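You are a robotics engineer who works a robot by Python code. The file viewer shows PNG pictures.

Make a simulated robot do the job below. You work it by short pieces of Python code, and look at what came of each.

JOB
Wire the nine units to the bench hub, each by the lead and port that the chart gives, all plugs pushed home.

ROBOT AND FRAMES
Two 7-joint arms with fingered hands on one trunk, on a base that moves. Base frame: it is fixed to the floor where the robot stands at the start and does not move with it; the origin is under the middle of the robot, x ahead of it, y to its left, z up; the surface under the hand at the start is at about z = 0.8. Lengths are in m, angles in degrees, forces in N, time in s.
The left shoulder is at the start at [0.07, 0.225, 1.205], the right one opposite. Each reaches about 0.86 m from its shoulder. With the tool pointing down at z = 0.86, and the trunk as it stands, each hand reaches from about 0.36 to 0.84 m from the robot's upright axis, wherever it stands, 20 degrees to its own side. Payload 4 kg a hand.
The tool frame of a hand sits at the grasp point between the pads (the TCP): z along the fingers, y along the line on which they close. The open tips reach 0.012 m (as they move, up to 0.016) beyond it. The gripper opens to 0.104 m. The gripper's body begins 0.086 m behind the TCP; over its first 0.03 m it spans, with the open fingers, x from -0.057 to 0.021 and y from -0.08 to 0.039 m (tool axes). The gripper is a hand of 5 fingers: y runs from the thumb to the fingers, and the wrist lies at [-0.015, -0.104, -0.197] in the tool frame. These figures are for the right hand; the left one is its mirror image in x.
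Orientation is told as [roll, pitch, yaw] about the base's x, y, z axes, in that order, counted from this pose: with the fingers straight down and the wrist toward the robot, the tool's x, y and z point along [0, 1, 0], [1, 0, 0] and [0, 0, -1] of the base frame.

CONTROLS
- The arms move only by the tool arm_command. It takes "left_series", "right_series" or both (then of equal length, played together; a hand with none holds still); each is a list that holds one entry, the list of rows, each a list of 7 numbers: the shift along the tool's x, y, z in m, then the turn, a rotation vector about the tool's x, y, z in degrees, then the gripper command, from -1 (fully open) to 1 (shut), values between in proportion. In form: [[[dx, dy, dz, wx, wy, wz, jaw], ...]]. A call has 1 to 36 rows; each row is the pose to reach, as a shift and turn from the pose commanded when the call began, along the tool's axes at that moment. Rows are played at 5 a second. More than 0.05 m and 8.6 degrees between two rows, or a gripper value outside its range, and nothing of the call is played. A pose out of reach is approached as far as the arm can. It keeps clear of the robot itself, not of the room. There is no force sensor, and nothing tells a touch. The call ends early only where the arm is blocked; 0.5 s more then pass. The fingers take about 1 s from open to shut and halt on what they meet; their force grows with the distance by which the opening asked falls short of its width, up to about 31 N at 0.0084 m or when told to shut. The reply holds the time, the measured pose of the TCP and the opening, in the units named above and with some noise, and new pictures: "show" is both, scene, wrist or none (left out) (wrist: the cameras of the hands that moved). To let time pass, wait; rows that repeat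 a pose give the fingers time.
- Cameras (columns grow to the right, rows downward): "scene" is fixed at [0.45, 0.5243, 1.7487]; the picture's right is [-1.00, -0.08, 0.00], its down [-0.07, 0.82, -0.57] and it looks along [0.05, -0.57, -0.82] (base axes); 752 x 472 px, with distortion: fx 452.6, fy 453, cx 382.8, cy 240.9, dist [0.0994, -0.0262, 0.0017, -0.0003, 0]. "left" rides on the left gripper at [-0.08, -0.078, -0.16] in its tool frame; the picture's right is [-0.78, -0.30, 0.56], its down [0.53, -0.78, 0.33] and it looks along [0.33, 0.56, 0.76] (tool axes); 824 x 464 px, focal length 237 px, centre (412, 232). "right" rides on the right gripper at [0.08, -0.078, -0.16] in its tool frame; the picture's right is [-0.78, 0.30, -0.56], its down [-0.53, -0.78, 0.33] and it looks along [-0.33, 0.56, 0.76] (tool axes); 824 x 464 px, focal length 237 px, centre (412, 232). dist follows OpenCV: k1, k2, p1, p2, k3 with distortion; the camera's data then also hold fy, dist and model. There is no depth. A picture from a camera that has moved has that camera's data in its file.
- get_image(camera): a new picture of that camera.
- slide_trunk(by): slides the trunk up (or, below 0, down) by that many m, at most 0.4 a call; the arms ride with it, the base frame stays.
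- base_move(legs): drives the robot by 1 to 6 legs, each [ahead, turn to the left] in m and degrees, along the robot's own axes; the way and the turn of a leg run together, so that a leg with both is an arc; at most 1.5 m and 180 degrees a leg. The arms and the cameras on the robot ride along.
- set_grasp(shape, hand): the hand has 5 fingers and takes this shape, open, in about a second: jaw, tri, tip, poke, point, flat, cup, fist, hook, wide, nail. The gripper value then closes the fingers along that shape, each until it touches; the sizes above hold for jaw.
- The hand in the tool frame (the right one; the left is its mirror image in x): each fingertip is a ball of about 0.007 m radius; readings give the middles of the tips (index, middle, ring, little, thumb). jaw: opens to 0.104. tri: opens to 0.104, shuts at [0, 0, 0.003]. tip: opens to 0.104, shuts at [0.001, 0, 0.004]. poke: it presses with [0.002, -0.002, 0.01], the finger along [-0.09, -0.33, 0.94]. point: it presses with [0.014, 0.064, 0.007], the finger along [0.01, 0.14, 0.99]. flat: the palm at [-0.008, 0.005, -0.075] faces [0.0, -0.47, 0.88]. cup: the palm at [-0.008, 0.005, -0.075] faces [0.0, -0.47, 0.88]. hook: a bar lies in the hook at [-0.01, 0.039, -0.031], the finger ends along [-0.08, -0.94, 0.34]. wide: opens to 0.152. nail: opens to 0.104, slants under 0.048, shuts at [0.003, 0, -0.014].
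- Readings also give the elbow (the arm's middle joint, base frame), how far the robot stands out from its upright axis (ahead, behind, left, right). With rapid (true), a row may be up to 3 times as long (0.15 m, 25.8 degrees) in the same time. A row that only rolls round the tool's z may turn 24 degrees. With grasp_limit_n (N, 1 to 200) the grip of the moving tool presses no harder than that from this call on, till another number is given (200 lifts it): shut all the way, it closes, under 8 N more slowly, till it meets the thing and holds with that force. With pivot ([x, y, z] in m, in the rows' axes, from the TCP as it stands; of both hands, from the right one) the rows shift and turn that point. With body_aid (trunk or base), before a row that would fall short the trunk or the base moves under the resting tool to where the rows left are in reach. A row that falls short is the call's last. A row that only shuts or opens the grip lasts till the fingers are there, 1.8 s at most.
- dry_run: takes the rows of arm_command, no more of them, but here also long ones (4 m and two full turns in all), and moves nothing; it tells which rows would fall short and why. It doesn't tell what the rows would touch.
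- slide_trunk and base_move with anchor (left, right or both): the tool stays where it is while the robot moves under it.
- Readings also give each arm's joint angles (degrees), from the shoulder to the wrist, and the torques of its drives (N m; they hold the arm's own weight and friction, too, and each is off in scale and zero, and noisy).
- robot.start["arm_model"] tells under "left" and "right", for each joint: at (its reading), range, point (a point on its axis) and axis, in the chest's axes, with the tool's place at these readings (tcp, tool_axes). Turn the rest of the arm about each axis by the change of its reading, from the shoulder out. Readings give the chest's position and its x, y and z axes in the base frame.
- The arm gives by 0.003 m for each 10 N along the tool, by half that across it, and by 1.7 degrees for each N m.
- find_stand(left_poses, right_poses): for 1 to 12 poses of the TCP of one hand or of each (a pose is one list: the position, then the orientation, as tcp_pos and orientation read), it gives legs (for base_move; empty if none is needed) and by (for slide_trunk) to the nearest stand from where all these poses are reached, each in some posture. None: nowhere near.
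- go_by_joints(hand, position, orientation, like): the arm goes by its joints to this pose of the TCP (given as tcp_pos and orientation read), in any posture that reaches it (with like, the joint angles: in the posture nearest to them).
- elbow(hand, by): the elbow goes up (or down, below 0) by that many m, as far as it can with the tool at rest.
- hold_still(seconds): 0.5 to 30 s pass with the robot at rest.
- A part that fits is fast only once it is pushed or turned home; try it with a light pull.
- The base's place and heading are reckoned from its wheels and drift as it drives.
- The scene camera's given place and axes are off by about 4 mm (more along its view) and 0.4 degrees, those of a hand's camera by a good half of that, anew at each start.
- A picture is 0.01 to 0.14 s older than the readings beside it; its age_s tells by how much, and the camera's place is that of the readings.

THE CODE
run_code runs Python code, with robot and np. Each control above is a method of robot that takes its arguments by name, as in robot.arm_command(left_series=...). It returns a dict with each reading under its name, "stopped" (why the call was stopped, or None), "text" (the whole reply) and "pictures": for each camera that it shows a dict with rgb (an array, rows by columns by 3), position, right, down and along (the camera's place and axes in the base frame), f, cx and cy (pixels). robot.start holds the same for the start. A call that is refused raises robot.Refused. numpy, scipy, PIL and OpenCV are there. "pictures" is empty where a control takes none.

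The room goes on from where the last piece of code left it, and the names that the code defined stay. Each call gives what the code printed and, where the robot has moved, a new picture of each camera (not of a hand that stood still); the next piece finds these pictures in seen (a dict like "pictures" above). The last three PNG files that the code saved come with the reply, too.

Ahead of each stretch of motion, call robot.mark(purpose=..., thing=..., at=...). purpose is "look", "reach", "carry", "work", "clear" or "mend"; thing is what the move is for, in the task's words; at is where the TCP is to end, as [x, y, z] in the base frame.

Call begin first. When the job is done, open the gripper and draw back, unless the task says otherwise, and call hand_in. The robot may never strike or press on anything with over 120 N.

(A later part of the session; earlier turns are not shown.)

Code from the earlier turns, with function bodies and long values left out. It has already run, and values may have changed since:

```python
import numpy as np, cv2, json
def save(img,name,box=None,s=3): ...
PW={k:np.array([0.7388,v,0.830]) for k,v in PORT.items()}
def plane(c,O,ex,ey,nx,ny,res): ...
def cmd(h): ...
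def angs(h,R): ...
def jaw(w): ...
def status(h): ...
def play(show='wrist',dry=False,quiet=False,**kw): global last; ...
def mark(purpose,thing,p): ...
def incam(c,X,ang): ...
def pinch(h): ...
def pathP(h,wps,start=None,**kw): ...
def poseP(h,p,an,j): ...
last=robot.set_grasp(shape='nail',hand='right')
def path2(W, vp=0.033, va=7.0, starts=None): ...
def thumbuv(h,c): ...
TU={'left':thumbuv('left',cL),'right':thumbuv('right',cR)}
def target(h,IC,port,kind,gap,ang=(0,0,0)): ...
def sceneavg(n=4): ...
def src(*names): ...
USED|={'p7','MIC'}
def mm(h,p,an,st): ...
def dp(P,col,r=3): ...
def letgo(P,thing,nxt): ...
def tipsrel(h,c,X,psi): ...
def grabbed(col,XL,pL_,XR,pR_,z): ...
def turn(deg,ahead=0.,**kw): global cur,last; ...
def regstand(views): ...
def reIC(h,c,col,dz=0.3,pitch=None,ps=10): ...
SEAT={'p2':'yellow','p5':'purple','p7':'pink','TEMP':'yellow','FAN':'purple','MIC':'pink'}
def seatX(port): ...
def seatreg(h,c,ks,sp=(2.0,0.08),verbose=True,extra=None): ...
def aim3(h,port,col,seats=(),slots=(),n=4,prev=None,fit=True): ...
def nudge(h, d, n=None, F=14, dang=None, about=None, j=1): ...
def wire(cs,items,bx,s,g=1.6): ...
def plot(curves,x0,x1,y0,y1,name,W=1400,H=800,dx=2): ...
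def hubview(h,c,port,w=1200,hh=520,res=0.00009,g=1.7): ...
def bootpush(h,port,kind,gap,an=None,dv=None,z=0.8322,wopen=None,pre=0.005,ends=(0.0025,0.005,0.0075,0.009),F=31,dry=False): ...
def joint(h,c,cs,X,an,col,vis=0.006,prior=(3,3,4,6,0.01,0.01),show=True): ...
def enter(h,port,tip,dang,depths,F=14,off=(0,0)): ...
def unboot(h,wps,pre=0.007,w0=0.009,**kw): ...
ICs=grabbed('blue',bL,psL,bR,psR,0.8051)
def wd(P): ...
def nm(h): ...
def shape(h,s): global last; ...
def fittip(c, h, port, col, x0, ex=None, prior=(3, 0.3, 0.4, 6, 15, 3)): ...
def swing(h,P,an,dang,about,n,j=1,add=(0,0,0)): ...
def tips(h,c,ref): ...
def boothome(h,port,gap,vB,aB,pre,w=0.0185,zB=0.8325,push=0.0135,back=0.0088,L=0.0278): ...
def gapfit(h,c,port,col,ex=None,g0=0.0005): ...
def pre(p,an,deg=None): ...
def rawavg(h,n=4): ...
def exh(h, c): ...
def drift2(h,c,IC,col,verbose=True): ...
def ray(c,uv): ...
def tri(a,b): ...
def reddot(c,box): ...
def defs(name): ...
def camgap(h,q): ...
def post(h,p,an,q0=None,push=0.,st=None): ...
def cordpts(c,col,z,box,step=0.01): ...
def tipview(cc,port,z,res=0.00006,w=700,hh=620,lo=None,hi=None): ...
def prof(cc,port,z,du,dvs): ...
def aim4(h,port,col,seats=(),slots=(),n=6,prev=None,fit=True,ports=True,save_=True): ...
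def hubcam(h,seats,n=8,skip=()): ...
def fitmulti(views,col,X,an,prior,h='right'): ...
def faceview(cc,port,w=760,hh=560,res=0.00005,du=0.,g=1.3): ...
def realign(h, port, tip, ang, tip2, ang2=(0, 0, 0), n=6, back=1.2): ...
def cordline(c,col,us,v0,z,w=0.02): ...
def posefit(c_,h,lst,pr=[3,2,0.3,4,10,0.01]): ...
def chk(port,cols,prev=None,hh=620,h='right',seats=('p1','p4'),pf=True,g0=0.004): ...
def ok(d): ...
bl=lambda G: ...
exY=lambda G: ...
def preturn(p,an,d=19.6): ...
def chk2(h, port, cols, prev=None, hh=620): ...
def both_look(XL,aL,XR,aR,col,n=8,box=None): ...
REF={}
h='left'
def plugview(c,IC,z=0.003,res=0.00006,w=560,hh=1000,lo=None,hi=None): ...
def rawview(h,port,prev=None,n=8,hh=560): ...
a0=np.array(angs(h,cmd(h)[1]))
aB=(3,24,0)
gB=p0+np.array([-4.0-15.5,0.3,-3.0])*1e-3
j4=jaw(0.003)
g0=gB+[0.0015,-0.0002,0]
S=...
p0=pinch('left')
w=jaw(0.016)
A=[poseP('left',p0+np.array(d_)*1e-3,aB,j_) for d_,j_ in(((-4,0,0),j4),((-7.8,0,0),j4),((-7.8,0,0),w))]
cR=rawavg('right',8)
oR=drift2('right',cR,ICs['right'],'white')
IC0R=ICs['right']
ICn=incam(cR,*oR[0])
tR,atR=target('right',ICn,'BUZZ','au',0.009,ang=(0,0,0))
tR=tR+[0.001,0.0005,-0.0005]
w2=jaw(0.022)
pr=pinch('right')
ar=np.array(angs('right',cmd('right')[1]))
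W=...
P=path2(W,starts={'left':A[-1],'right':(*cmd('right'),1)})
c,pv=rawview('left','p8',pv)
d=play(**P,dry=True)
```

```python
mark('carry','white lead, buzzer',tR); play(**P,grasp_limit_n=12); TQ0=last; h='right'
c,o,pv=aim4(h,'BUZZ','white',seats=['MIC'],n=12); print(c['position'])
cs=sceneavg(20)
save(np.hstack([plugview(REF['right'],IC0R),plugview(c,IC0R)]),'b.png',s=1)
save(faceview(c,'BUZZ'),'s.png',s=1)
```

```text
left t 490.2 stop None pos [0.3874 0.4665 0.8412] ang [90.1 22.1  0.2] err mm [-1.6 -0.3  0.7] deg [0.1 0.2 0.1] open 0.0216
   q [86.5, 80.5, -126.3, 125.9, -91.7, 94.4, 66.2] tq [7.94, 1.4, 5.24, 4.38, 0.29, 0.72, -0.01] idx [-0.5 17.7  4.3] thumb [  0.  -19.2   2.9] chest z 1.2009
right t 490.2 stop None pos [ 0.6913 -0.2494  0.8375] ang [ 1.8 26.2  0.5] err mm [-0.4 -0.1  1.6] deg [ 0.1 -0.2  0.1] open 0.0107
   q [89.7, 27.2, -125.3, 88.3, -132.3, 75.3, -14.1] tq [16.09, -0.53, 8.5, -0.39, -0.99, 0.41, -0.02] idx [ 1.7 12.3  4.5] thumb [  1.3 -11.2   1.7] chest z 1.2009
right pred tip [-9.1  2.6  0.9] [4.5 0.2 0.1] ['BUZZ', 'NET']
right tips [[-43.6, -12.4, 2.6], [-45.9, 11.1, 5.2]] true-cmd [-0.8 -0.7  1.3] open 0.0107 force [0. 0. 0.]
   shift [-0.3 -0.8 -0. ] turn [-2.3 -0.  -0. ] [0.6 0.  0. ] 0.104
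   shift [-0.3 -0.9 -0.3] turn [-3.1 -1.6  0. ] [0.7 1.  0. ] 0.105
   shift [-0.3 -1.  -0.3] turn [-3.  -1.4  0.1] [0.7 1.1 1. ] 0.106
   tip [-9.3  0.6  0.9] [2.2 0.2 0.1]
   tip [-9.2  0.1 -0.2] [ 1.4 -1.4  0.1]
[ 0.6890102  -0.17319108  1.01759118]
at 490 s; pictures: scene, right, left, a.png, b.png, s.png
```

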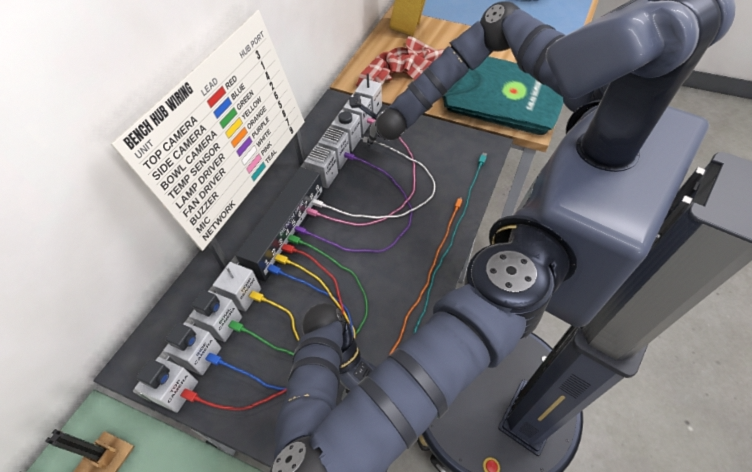

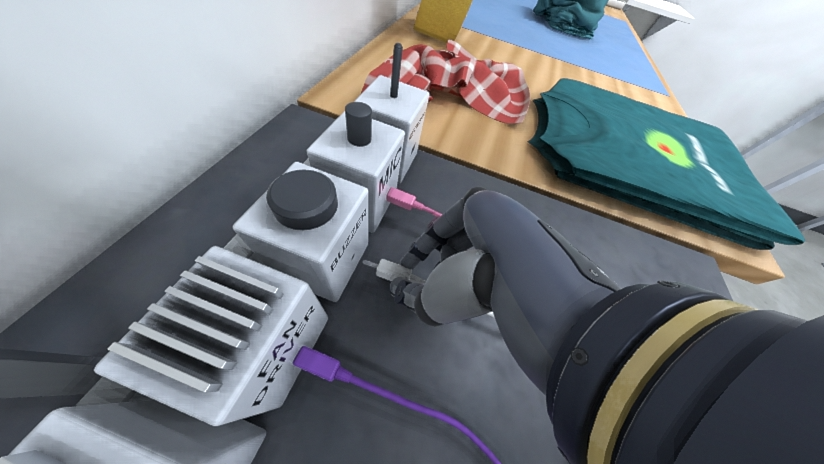

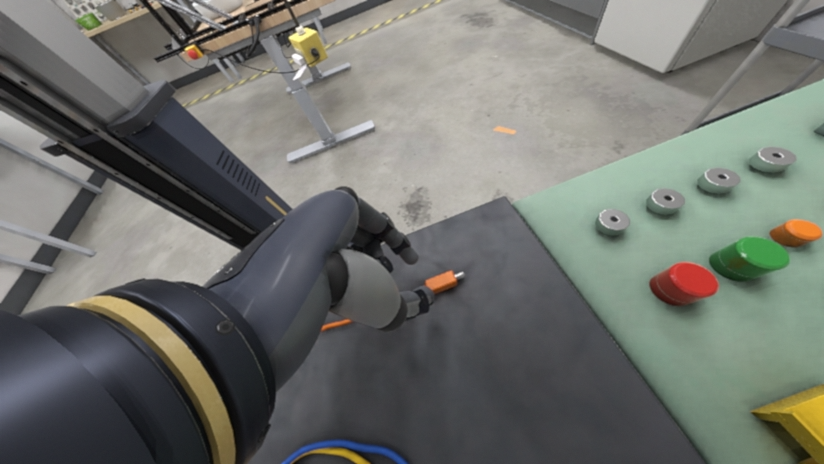

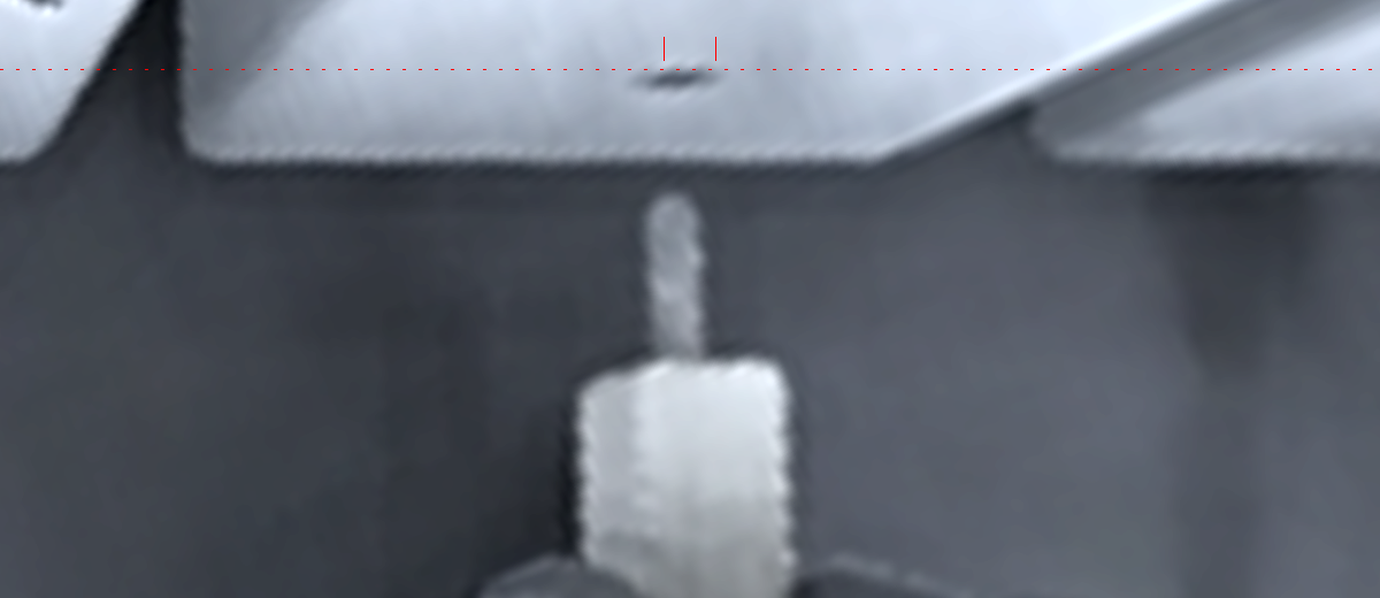

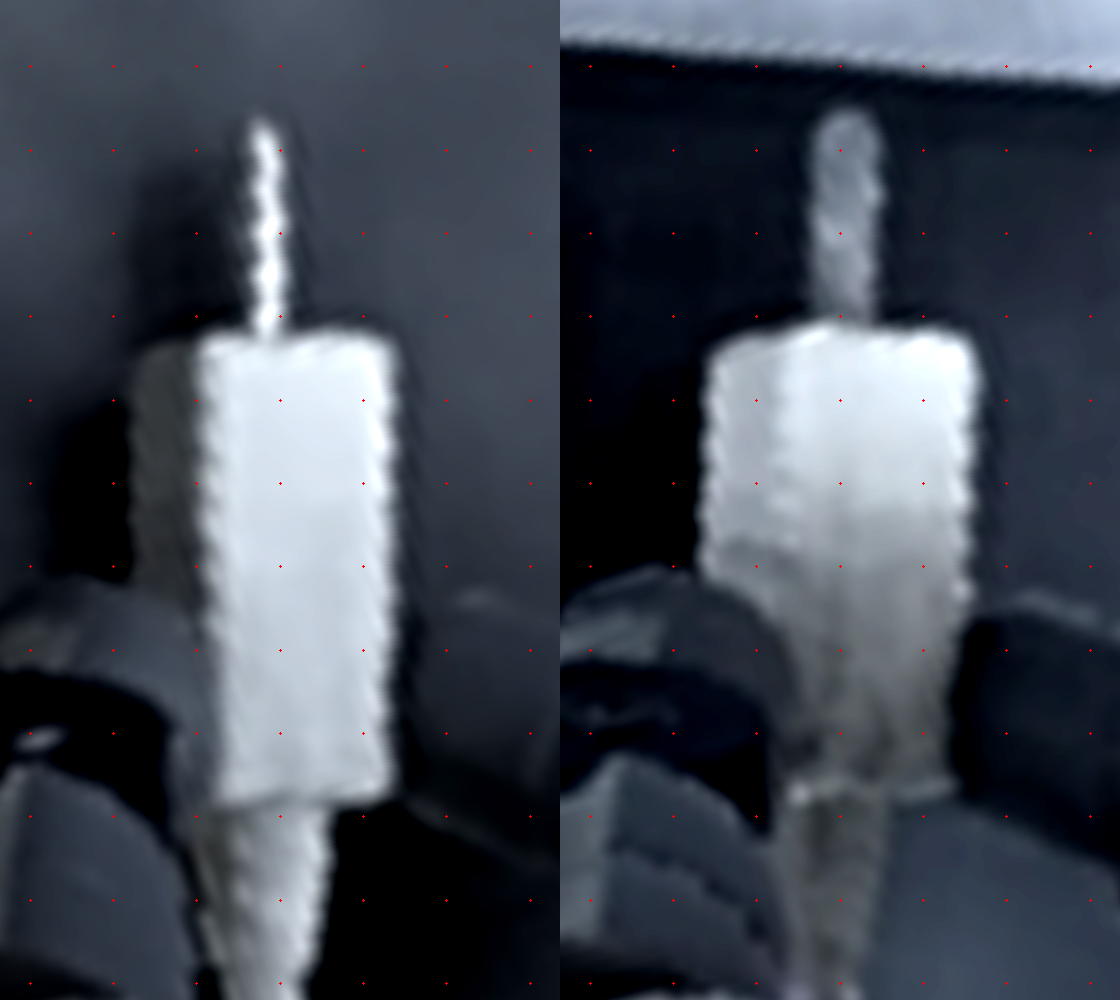

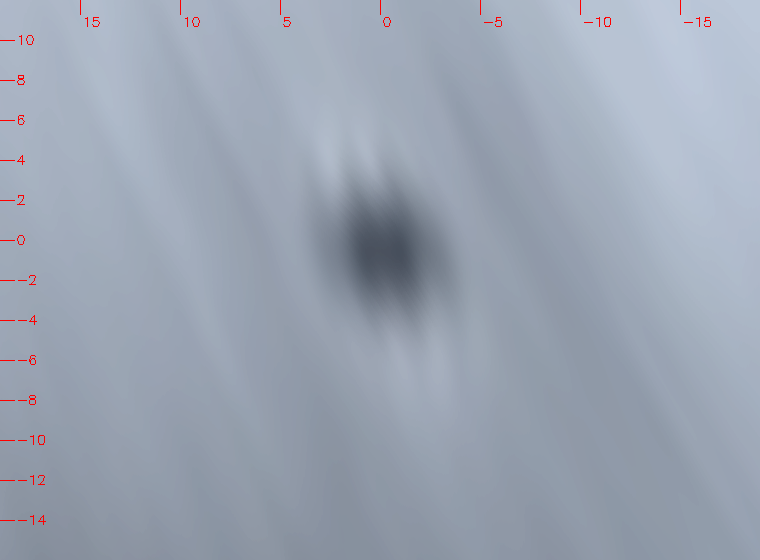

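```python
mark('work','white lead, buzzer',cmd(h)[0]+[0.023,0,0])
enter(h,'BUZZ',(-9.2,0.2,0.0),(-2.0,1.0,0),(-6.0,-3.0,-0.7,1.5,3.3),F=12)
c,o,pv=aim4(h,'BUZZ','white',seats=['MIC','FAN'],n=10,prev=pv,ports=False); status(h)
```

```text
right pred tip [ 3.   1.8 -0.2] [ 2.4  1.2 -0.1] ['NET']
right tips [[-32.0, -11.9, 0.9], [-33.6, 9.7, 2.9]] true-cmd [-1.3 -1.3  0.1] open 0.0107 force [-1.4 -0.2  0.3]
   shift [-0.7 -1.  -0. ] turn [-3.2  0.   0. ] [0.6 0.  0. ] 0.107
   shift [-0.5 -1.3 -0.2] turn [2.5 9.6 0. ] [0.7 0.8 0. ] 0.102
   shift [-0.5 -1.2 -0.3] turn [-1.   4.   3.9] [0.8 1.1 1.1] 0.1
   tip [ 2.4 -0.8 -0.2] [-0.8  1.2 -0.1]
   tip [2.  1.6 4.4] [ 4.9 10.8 -0.1]
right t 491.4 stop None pos [ 0.7045 -0.2481  0.8362] ang [-0.2 27.2  0.4] err mm [0.4 0.1 0.9] deg [-0.  -0.2  0. ] open 0.0107
   q [88.6, 25.3, -124.5, 84.8, -131.7, 75.6, -13.4] tq [16.66, -0.76, 8.93, -0.77, -1.11, 0.22, -0.03] idx [ 1.7 12.3  4.5] thumb [ 1.1 -9.3  2.1] chest z 1.2009
at 491 s; pictures: scene, right, a.png
```

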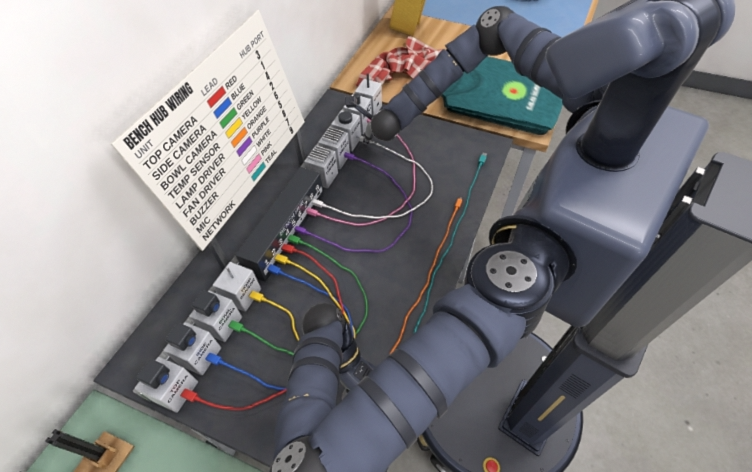

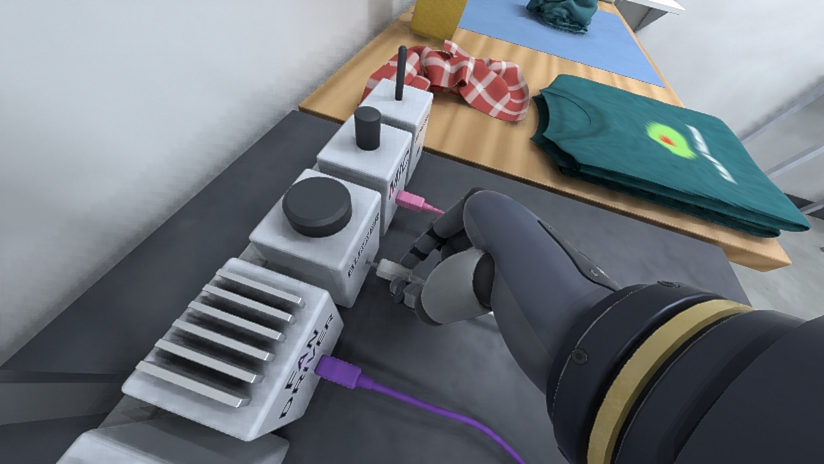

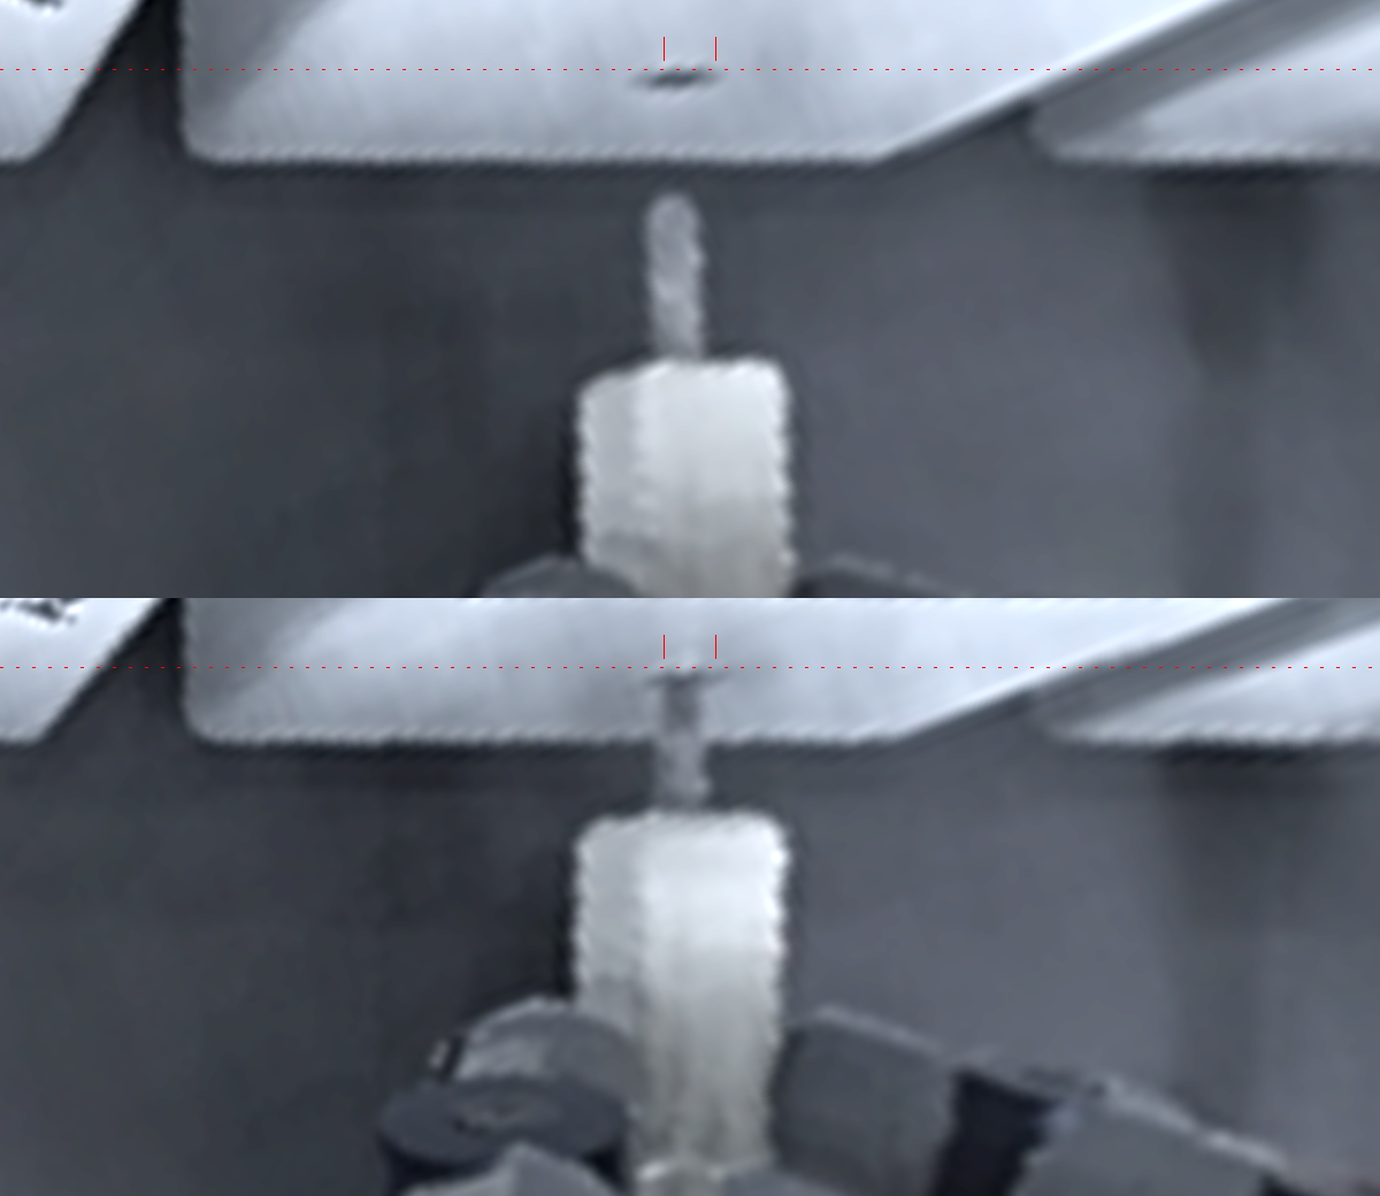

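```python
nudge(h,(9.5,0.3,1.0),n=4,F=13,dang=(-1.0,0,0),about=pinch(h))
c,o,pv=aim4(h,'BUZZ','white',seats=['MIC','FAN'],n=8,prev=pv,ports=False); status(h)
```

```text
right pred tip [10.   2.   0.9] [ 1.6  1.1 -0.1] ['NET']
right tips [[-25.1, -8.4, 3.7], [-27.0, 8.5, 3.5]] true-cmd [-3.8 -0.9  0.3] open 0.0093 force [-4.9  0.  -0.7]
   shift [-2.7 -2.8 -0. ] turn [1.9 0.  0. ] [0.7 0.  0. ] 0.143
   shift [-0.3 19.6 40.7] turn [ 4.2 44.5  0. ] [0.7 0.9 0. ] 0.171
   shift [-7.4 26.  55.8] turn [-0.8 10.  12.8] [0.6 0.6 0.8] 0.151
   tip [ 7.4 -0.   0.9] [ 3.5  1.1 -0.1]
   tip [ 0.5 22.8 61.4] [ 5.8 45.6 -0.1]
right t 492.7 stop None pos [ 0.7098 -0.2482  0.836 ] ang [-1.1 27.1  0.4] err mm [-3.8 -0.3 -0.3] deg [-0.  -0.1  0.1] open 0.0093
   q [88.3, 24.0, -123.9, 82.3, -130.5, 75.6, -14.3] tq [18.29, -0.36, 9.53, -1.18, -2.08, -0.04, 0.09] idx [2.4 9.4 3.1] thumb [ 0.3 -7.4  2.4] chest z 1.2004
at 493 s; pictures: scene, right, a.png
```

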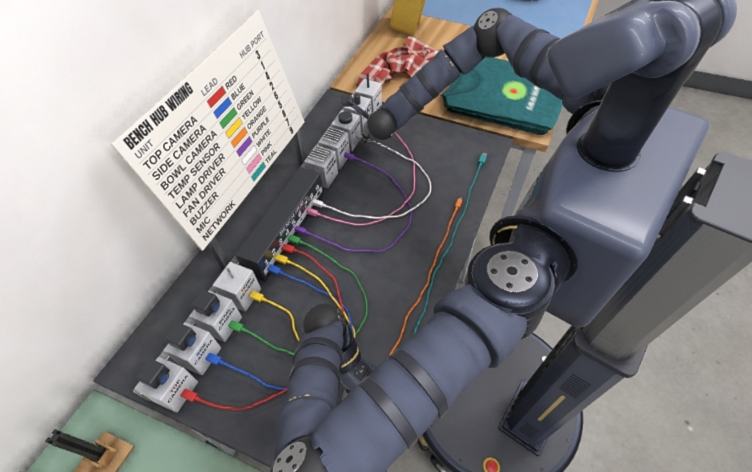

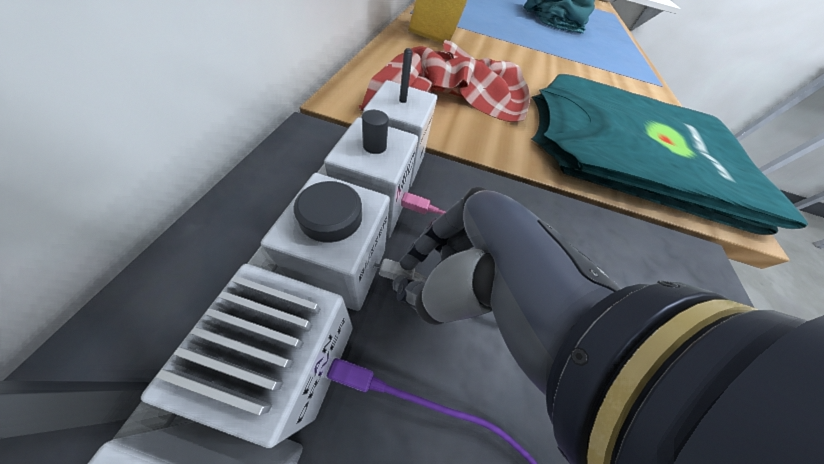

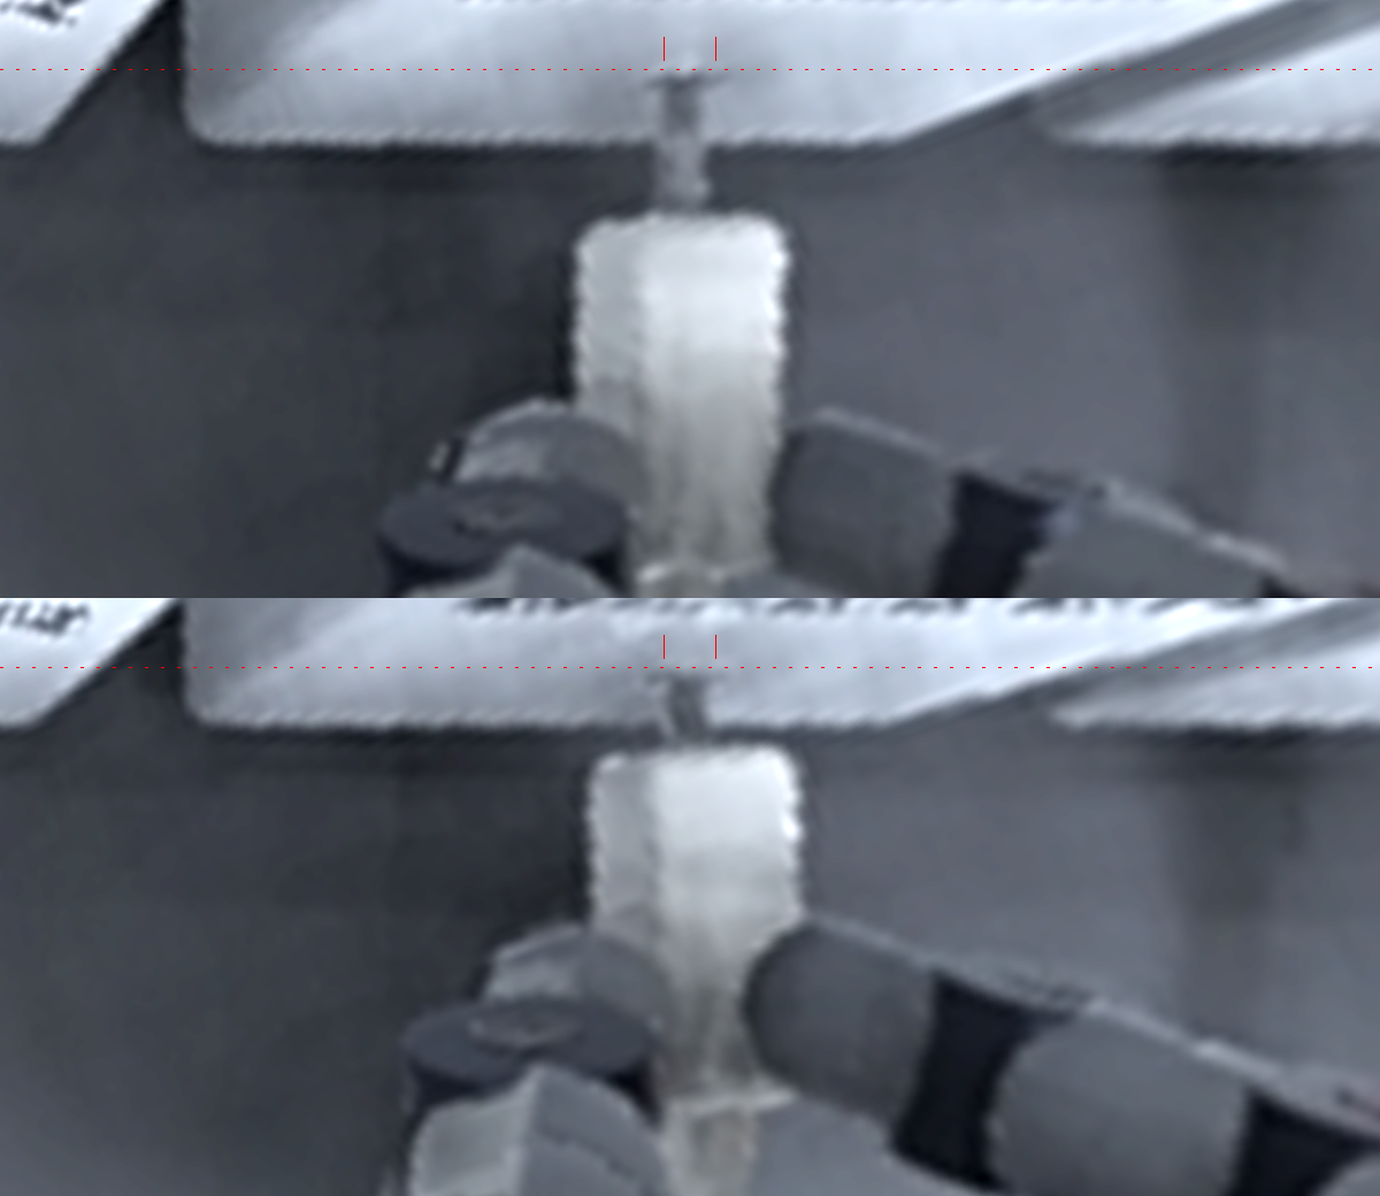

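```python
p0=pinch(h); a0=np.array(angs(h,cmd(h)[1])); print(p0,a0); w=jaw(0.018); aB=(-3,27,0)
gB=p0+np.array([-2.6-8.3,-0.3,-4.2])*1e-3
S=[poseP(h,p0-[0.0025,0,0],a0,1),poseP(h,p0-[0.003,0,0],a0,w)]
S+=pathP(h,[(gB+[0.002,0,0.002],aB,w),(gB,aB,w)],start=S[-1],vp=0.008)
d=play(right=S,dry=True)
if ok(d):
    play(right=S,grasp_limit_n=13); TQ0=last
    c=hubcam(h,['MIC','FAN'],skip=('BUZZ',)); tips(h,c,PW['BUZZ']); posefit(c,h,[('BUZZ','white',0.006)]); gapfit(h,c,'BUZZ','white',exh(h,c),g0=0.006); pv2=hubview(h,c,'BUZZ',hh=620); save(np.vstack([pv,pv2]),'a.png',s=1.1)
```

```text
[ 0.71698844 -0.24792007  0.83406983] [-1.2868729  27.01074455  0.41197896]
5 rows: every row is in reach
right fingertips at the last pose, as now bent (base frame): [[0.588, -0.468, 0.831], [0.558, -0.443, 0.881], [0.542, -0.435, 0.879], [0.53, -0.429, 0.878], [0.592, -0.451, 0.831]]
right t 494.8 stop None pos [ 0.7019 -0.2491  0.8309] ang [-2.7 27.2  0.4] err mm [-0.8 -1.1 -1.2] deg [ 0.4 -0.2  0.3] open 0.0191
   q [87.8, 24.4, -123.9, 83.5, -130.7, 77.2, -12.0] tq [16.9, 0.34, 8.08, -0.36, -0.87, 0.42, -0.07] idx [ 0.7 16.6  4.3] thumb [  0.4 -17.1   3.8] chest z 1.2006
right tips [[-35.2, -16.6, -3.0], [-34.1, 17.1, -2.5]] true-cmd [-1.4 -1.7 -0.3] open 0.0191 force [0. 0. 0.]
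BUZZ [ 0.5 -2.  -2. ] [4.7 7.2 0. ] [0.1 0.3 0.6 0.5 1.  0. ] 0.123
   BUZZ gap 6.25 v -1.2 yaw 2.0 0.129
at 495 s; pictures: scene, right, a.png
```

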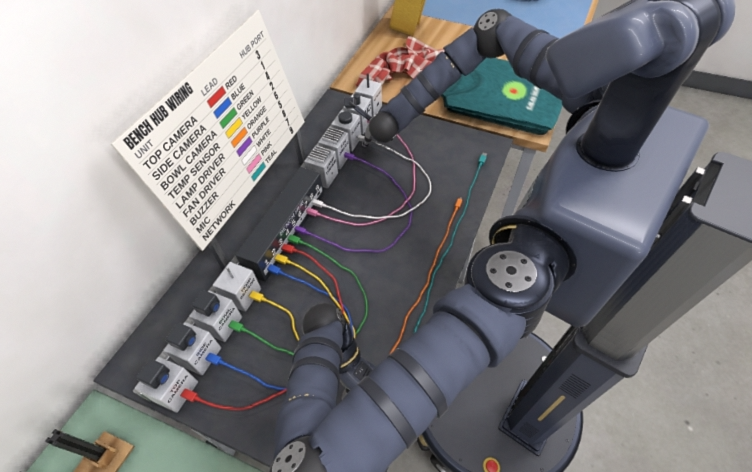

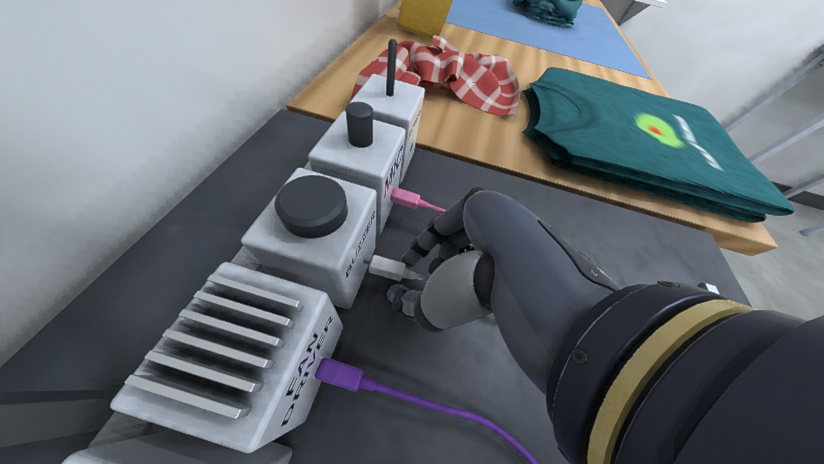

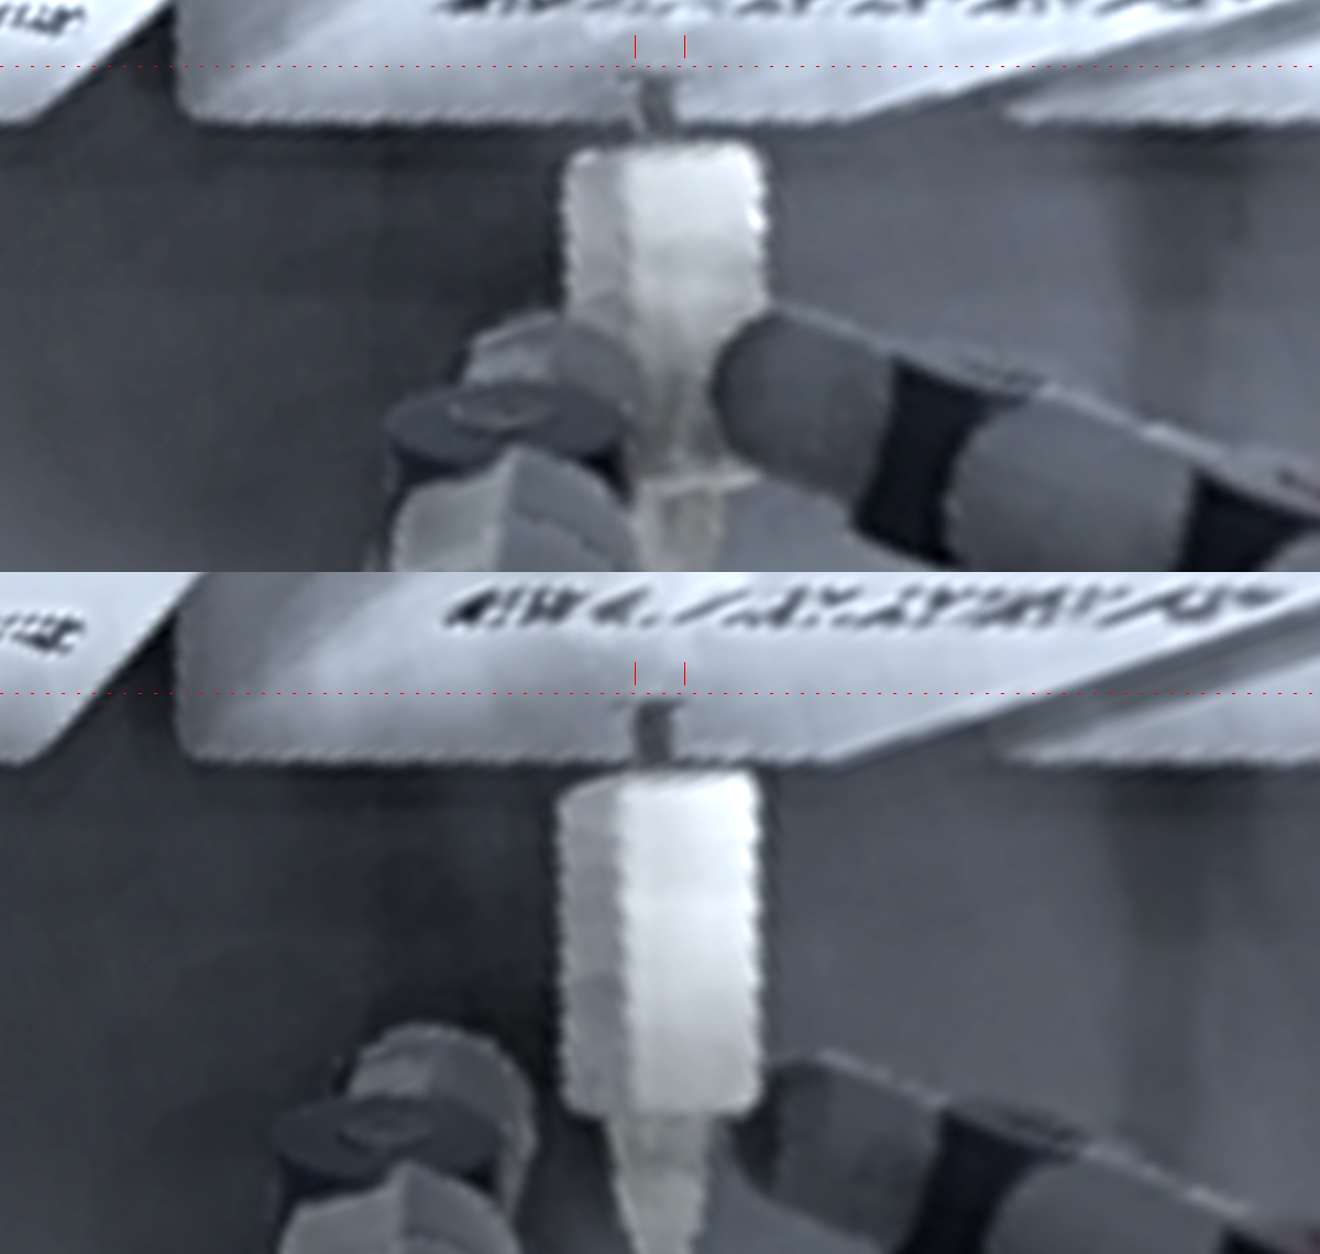

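```python
g0=gB+[0.0012,-0.0006,0]
S=[poseP(h,g0,aB,w),poseP(h,g0,aB,j4)]+[poseP(h,g0+[x*1e-3,0,z_*1e-3],aB,j4) for x,z_ in((1.0,1.3),(3.5,2.0),(6.5,2.0),(9.5,1.8),(12.0,1.6),(13.8,1.5))]
d=play(right=S,dry=True)
if ok(d):
    play(right=S,grasp_limit_n=31)
    c=hubcam(h,['MIC','FAN'],skip=('BUZZ',)); tips(h,c,PW['BUZZ']); pv3=hubview(h,c,'BUZZ',hh=620); save(np.vstack([pv2,pv3]),'a.png',s=1.1)
```

```text
8 rows: every row is in reach
right fingertips at the last pose, as now bent (base frame): [[0.599, -0.479, 0.831], [0.576, -0.448, 0.873], [0.56, -0.44, 0.873], [0.548, -0.433, 0.873], [0.61, -0.448, 0.831]]
right t 497.5 stop None pos [ 0.7104 -0.2499  0.8329] ang [-3.2 26.8 -0.2] err mm [-7.3 -1.3 -0.7] deg [-0.2  0.2 -0.2] open 0.0084
   q [87.4, 22.8, -123.6, 80.3, -129.6, 77.0, -13.9] tq [21.26, -2.56, 12.2, -2.66, -3.75, -0.7, 0.18] idx [ 0.9 10.4  4.5] thumb [ -3.  -10.2   1.8] chest z 1.2011
right tips [[-25.3, -11.2, -1.6], [-28.9, 9.6, -1.0]] true-cmd [-7.  -1.9 -0.4] open 0.0084 force [-12.4  -1.3  -3.2]
at 498 s; pictures: scene, right, a.png
```

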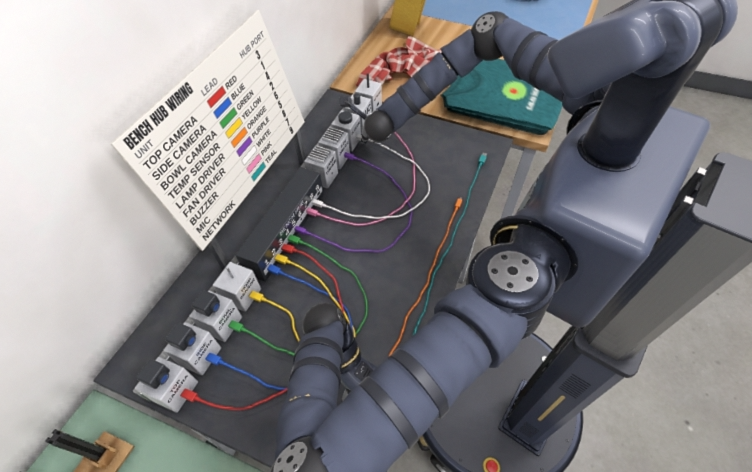

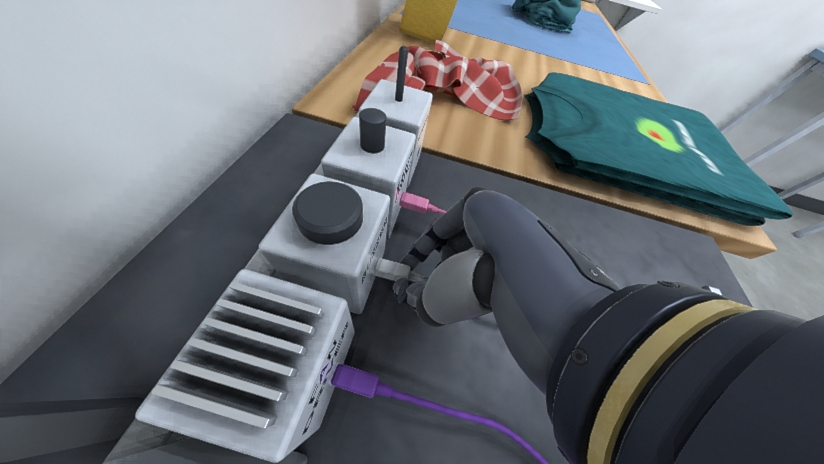

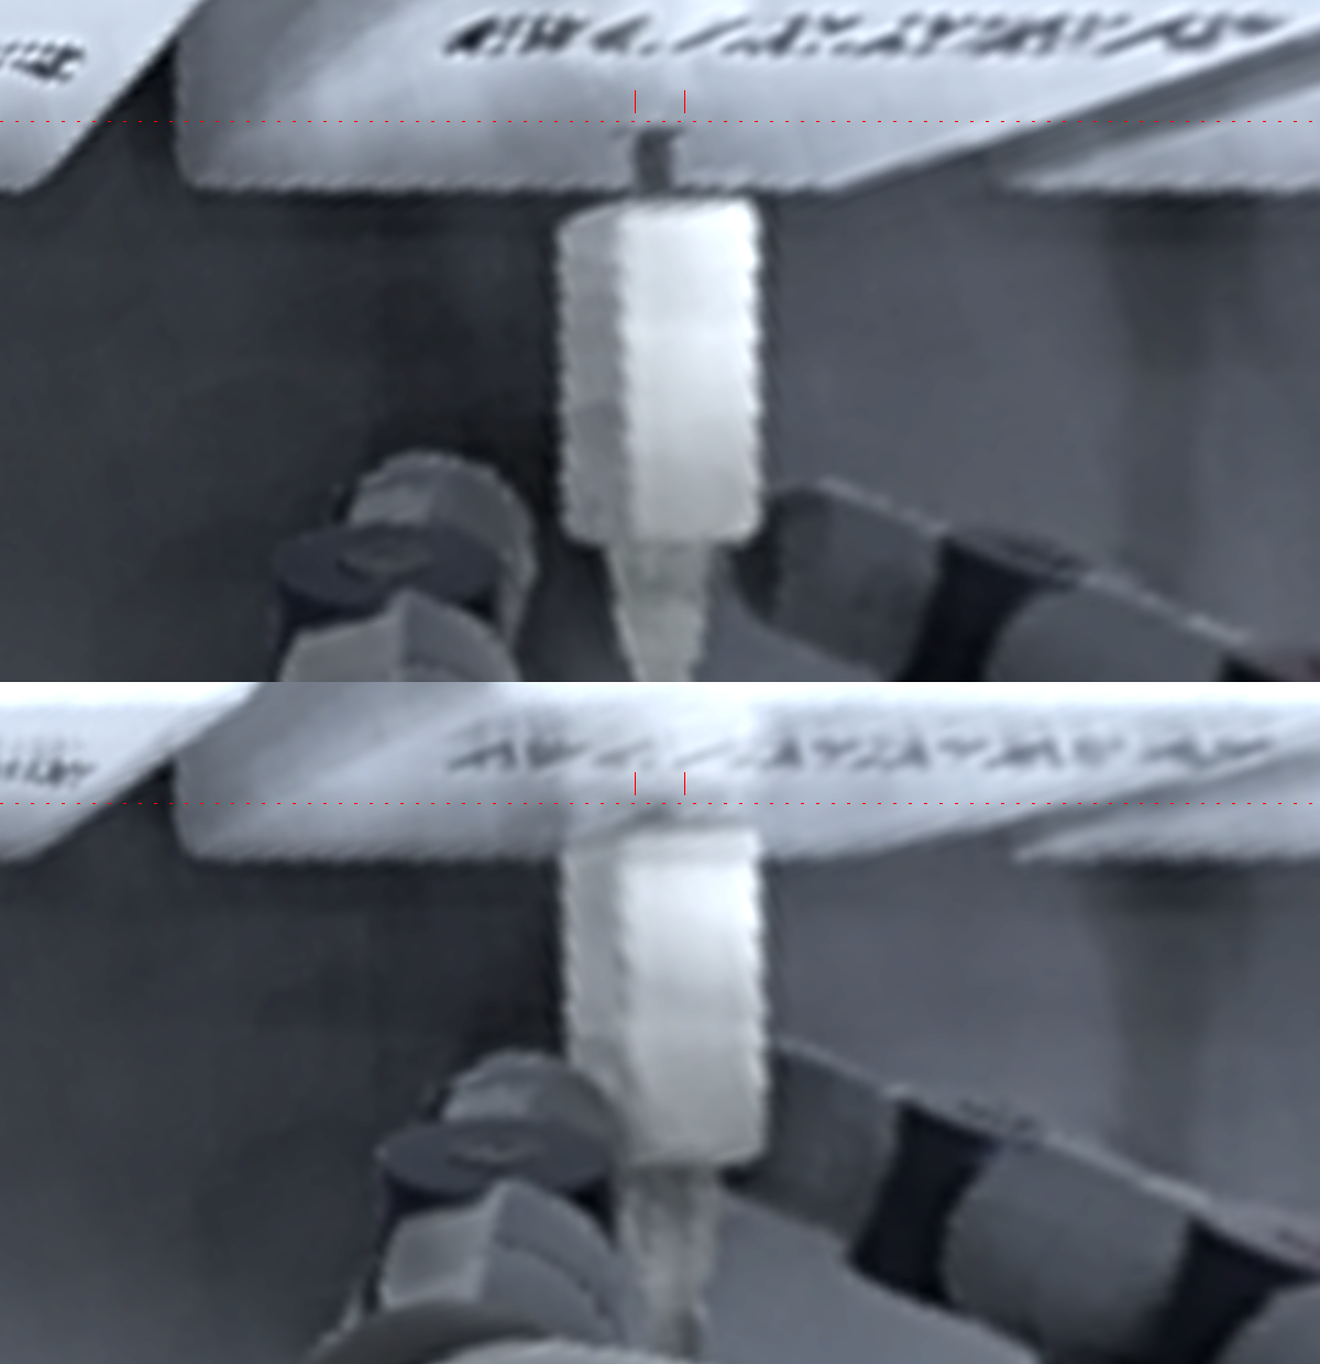

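```python
p0=pinch(h)
S=[poseP(h,p0+np.array(d_)*1e-3,aB,j4) for d_ in((0.6,0.6,-0.6),(2.0,0.9,-0.8),(3.6,0.9,-0.8))]
play(right=S,grasp_limit_n=31)
c=hubcam(h,['MIC','FAN'],skip=('BUZZ',)); tips(h,c,PW['BUZZ']); pv4=hubview(h,c,'BUZZ',hh=620); save(np.vstack([pv3,pv4]),'a.png',s=1.1)
```

```text
right t 498.6 stop None pos [ 0.7136 -0.2489  0.8329] ang [-3.2 26.8 -0.3] err mm [-7.7 -1.2  0.1] deg [-0.3  0.2 -0.2] open 0.0085
   q [87.2, 22.3, -123.4, 79.3, -129.4, 76.8, -14.4] tq [21.39, -2.82, 12.63, -3.56, -4.36, -1.1, 0.24] idx [ 0.9 10.4  4.5] thumb [ -3.  -10.2   1.8] chest z 1.2011
right tips [[-23.9, -10.6, -1.9], [-27.4, 10.2, -1.4]] true-cmd [-9.1 -2.2  0. ] open 0.0085 force [-16.6  -0.6  -1.5]
at 499 s; pictures: scene, a.png
```

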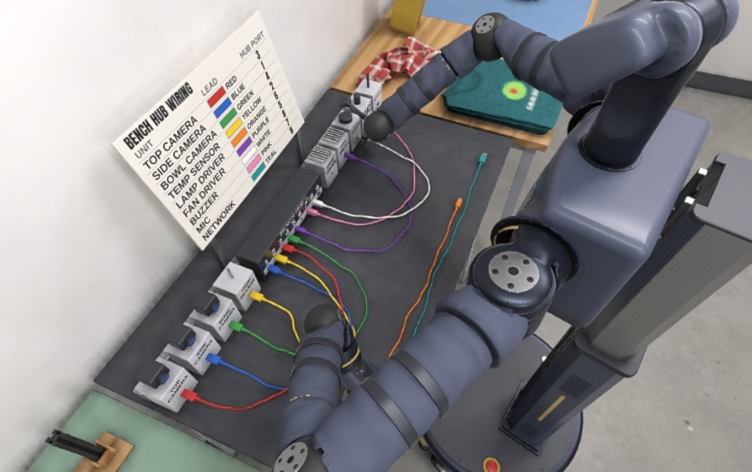

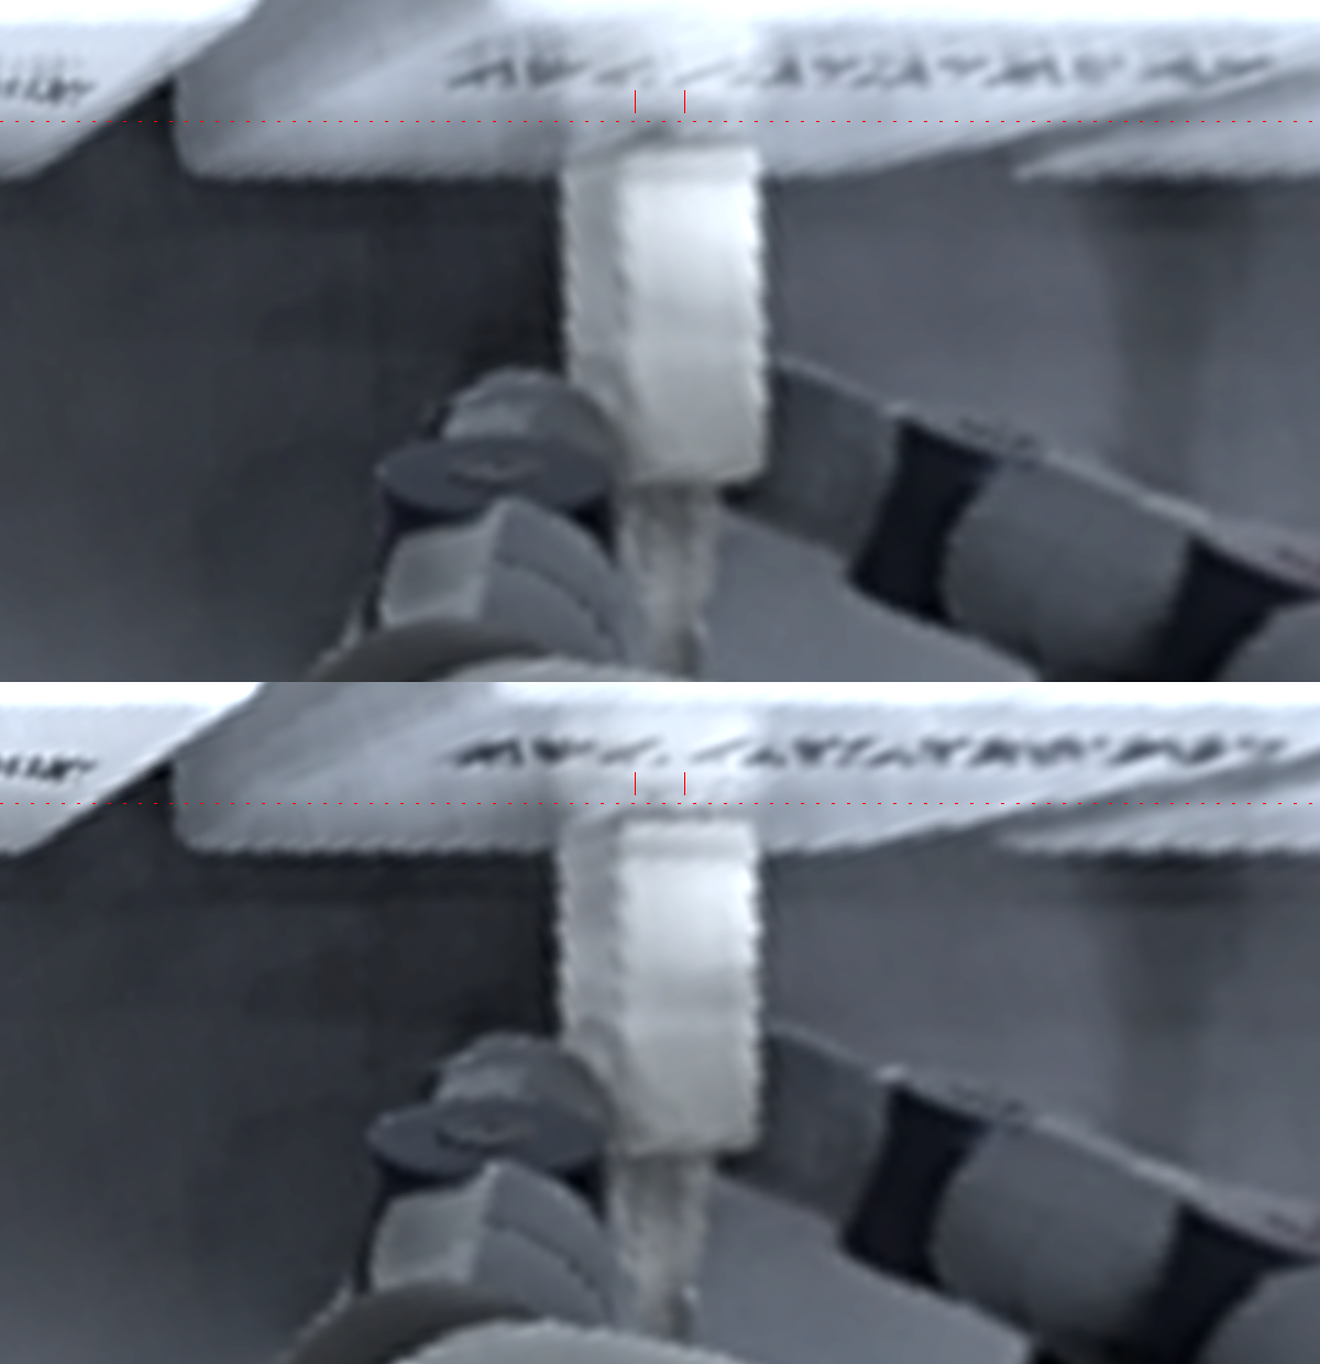

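```python
c=hubcam(h,['MIC','FAN'],n=20,skip=('BUZZ',)); e_=exh(h,c); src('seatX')
for pt,cl_ in(('FAN','purple'),('BUZZ','white'),('MIC','pink')): gapfit(h,c,pt,cl_,e_)
def topview(c,port,z=0.0062,w=440,hh=760,res=0.00006,g=None):
    X=PW[port]; im=plane(c,[X[0]-0.014,X[1],X[2]+z],[0,-1,0],[-1,0,0],w,hh,res).astype(float); im=np.clip(im*(g or 235/np.percentile(im,98)),0,255).astype(np.uint8).copy()
    for du in(0,-28):
        y=int(hh/2-(du+14)*1e-3/res)
        for x in range(0,w,14): im[y,x:x+3]=(255,0,0)
    return im
save(np.hstack([topview(c,k) for k in('FAN','BUZZ','MIC')]),'a.png',s=1.1)
```

```text
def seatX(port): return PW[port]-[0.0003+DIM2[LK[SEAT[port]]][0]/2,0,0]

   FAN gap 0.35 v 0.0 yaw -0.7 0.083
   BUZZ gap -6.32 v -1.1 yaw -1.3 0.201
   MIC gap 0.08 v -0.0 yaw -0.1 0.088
at 499 s; pictures: a.png
```

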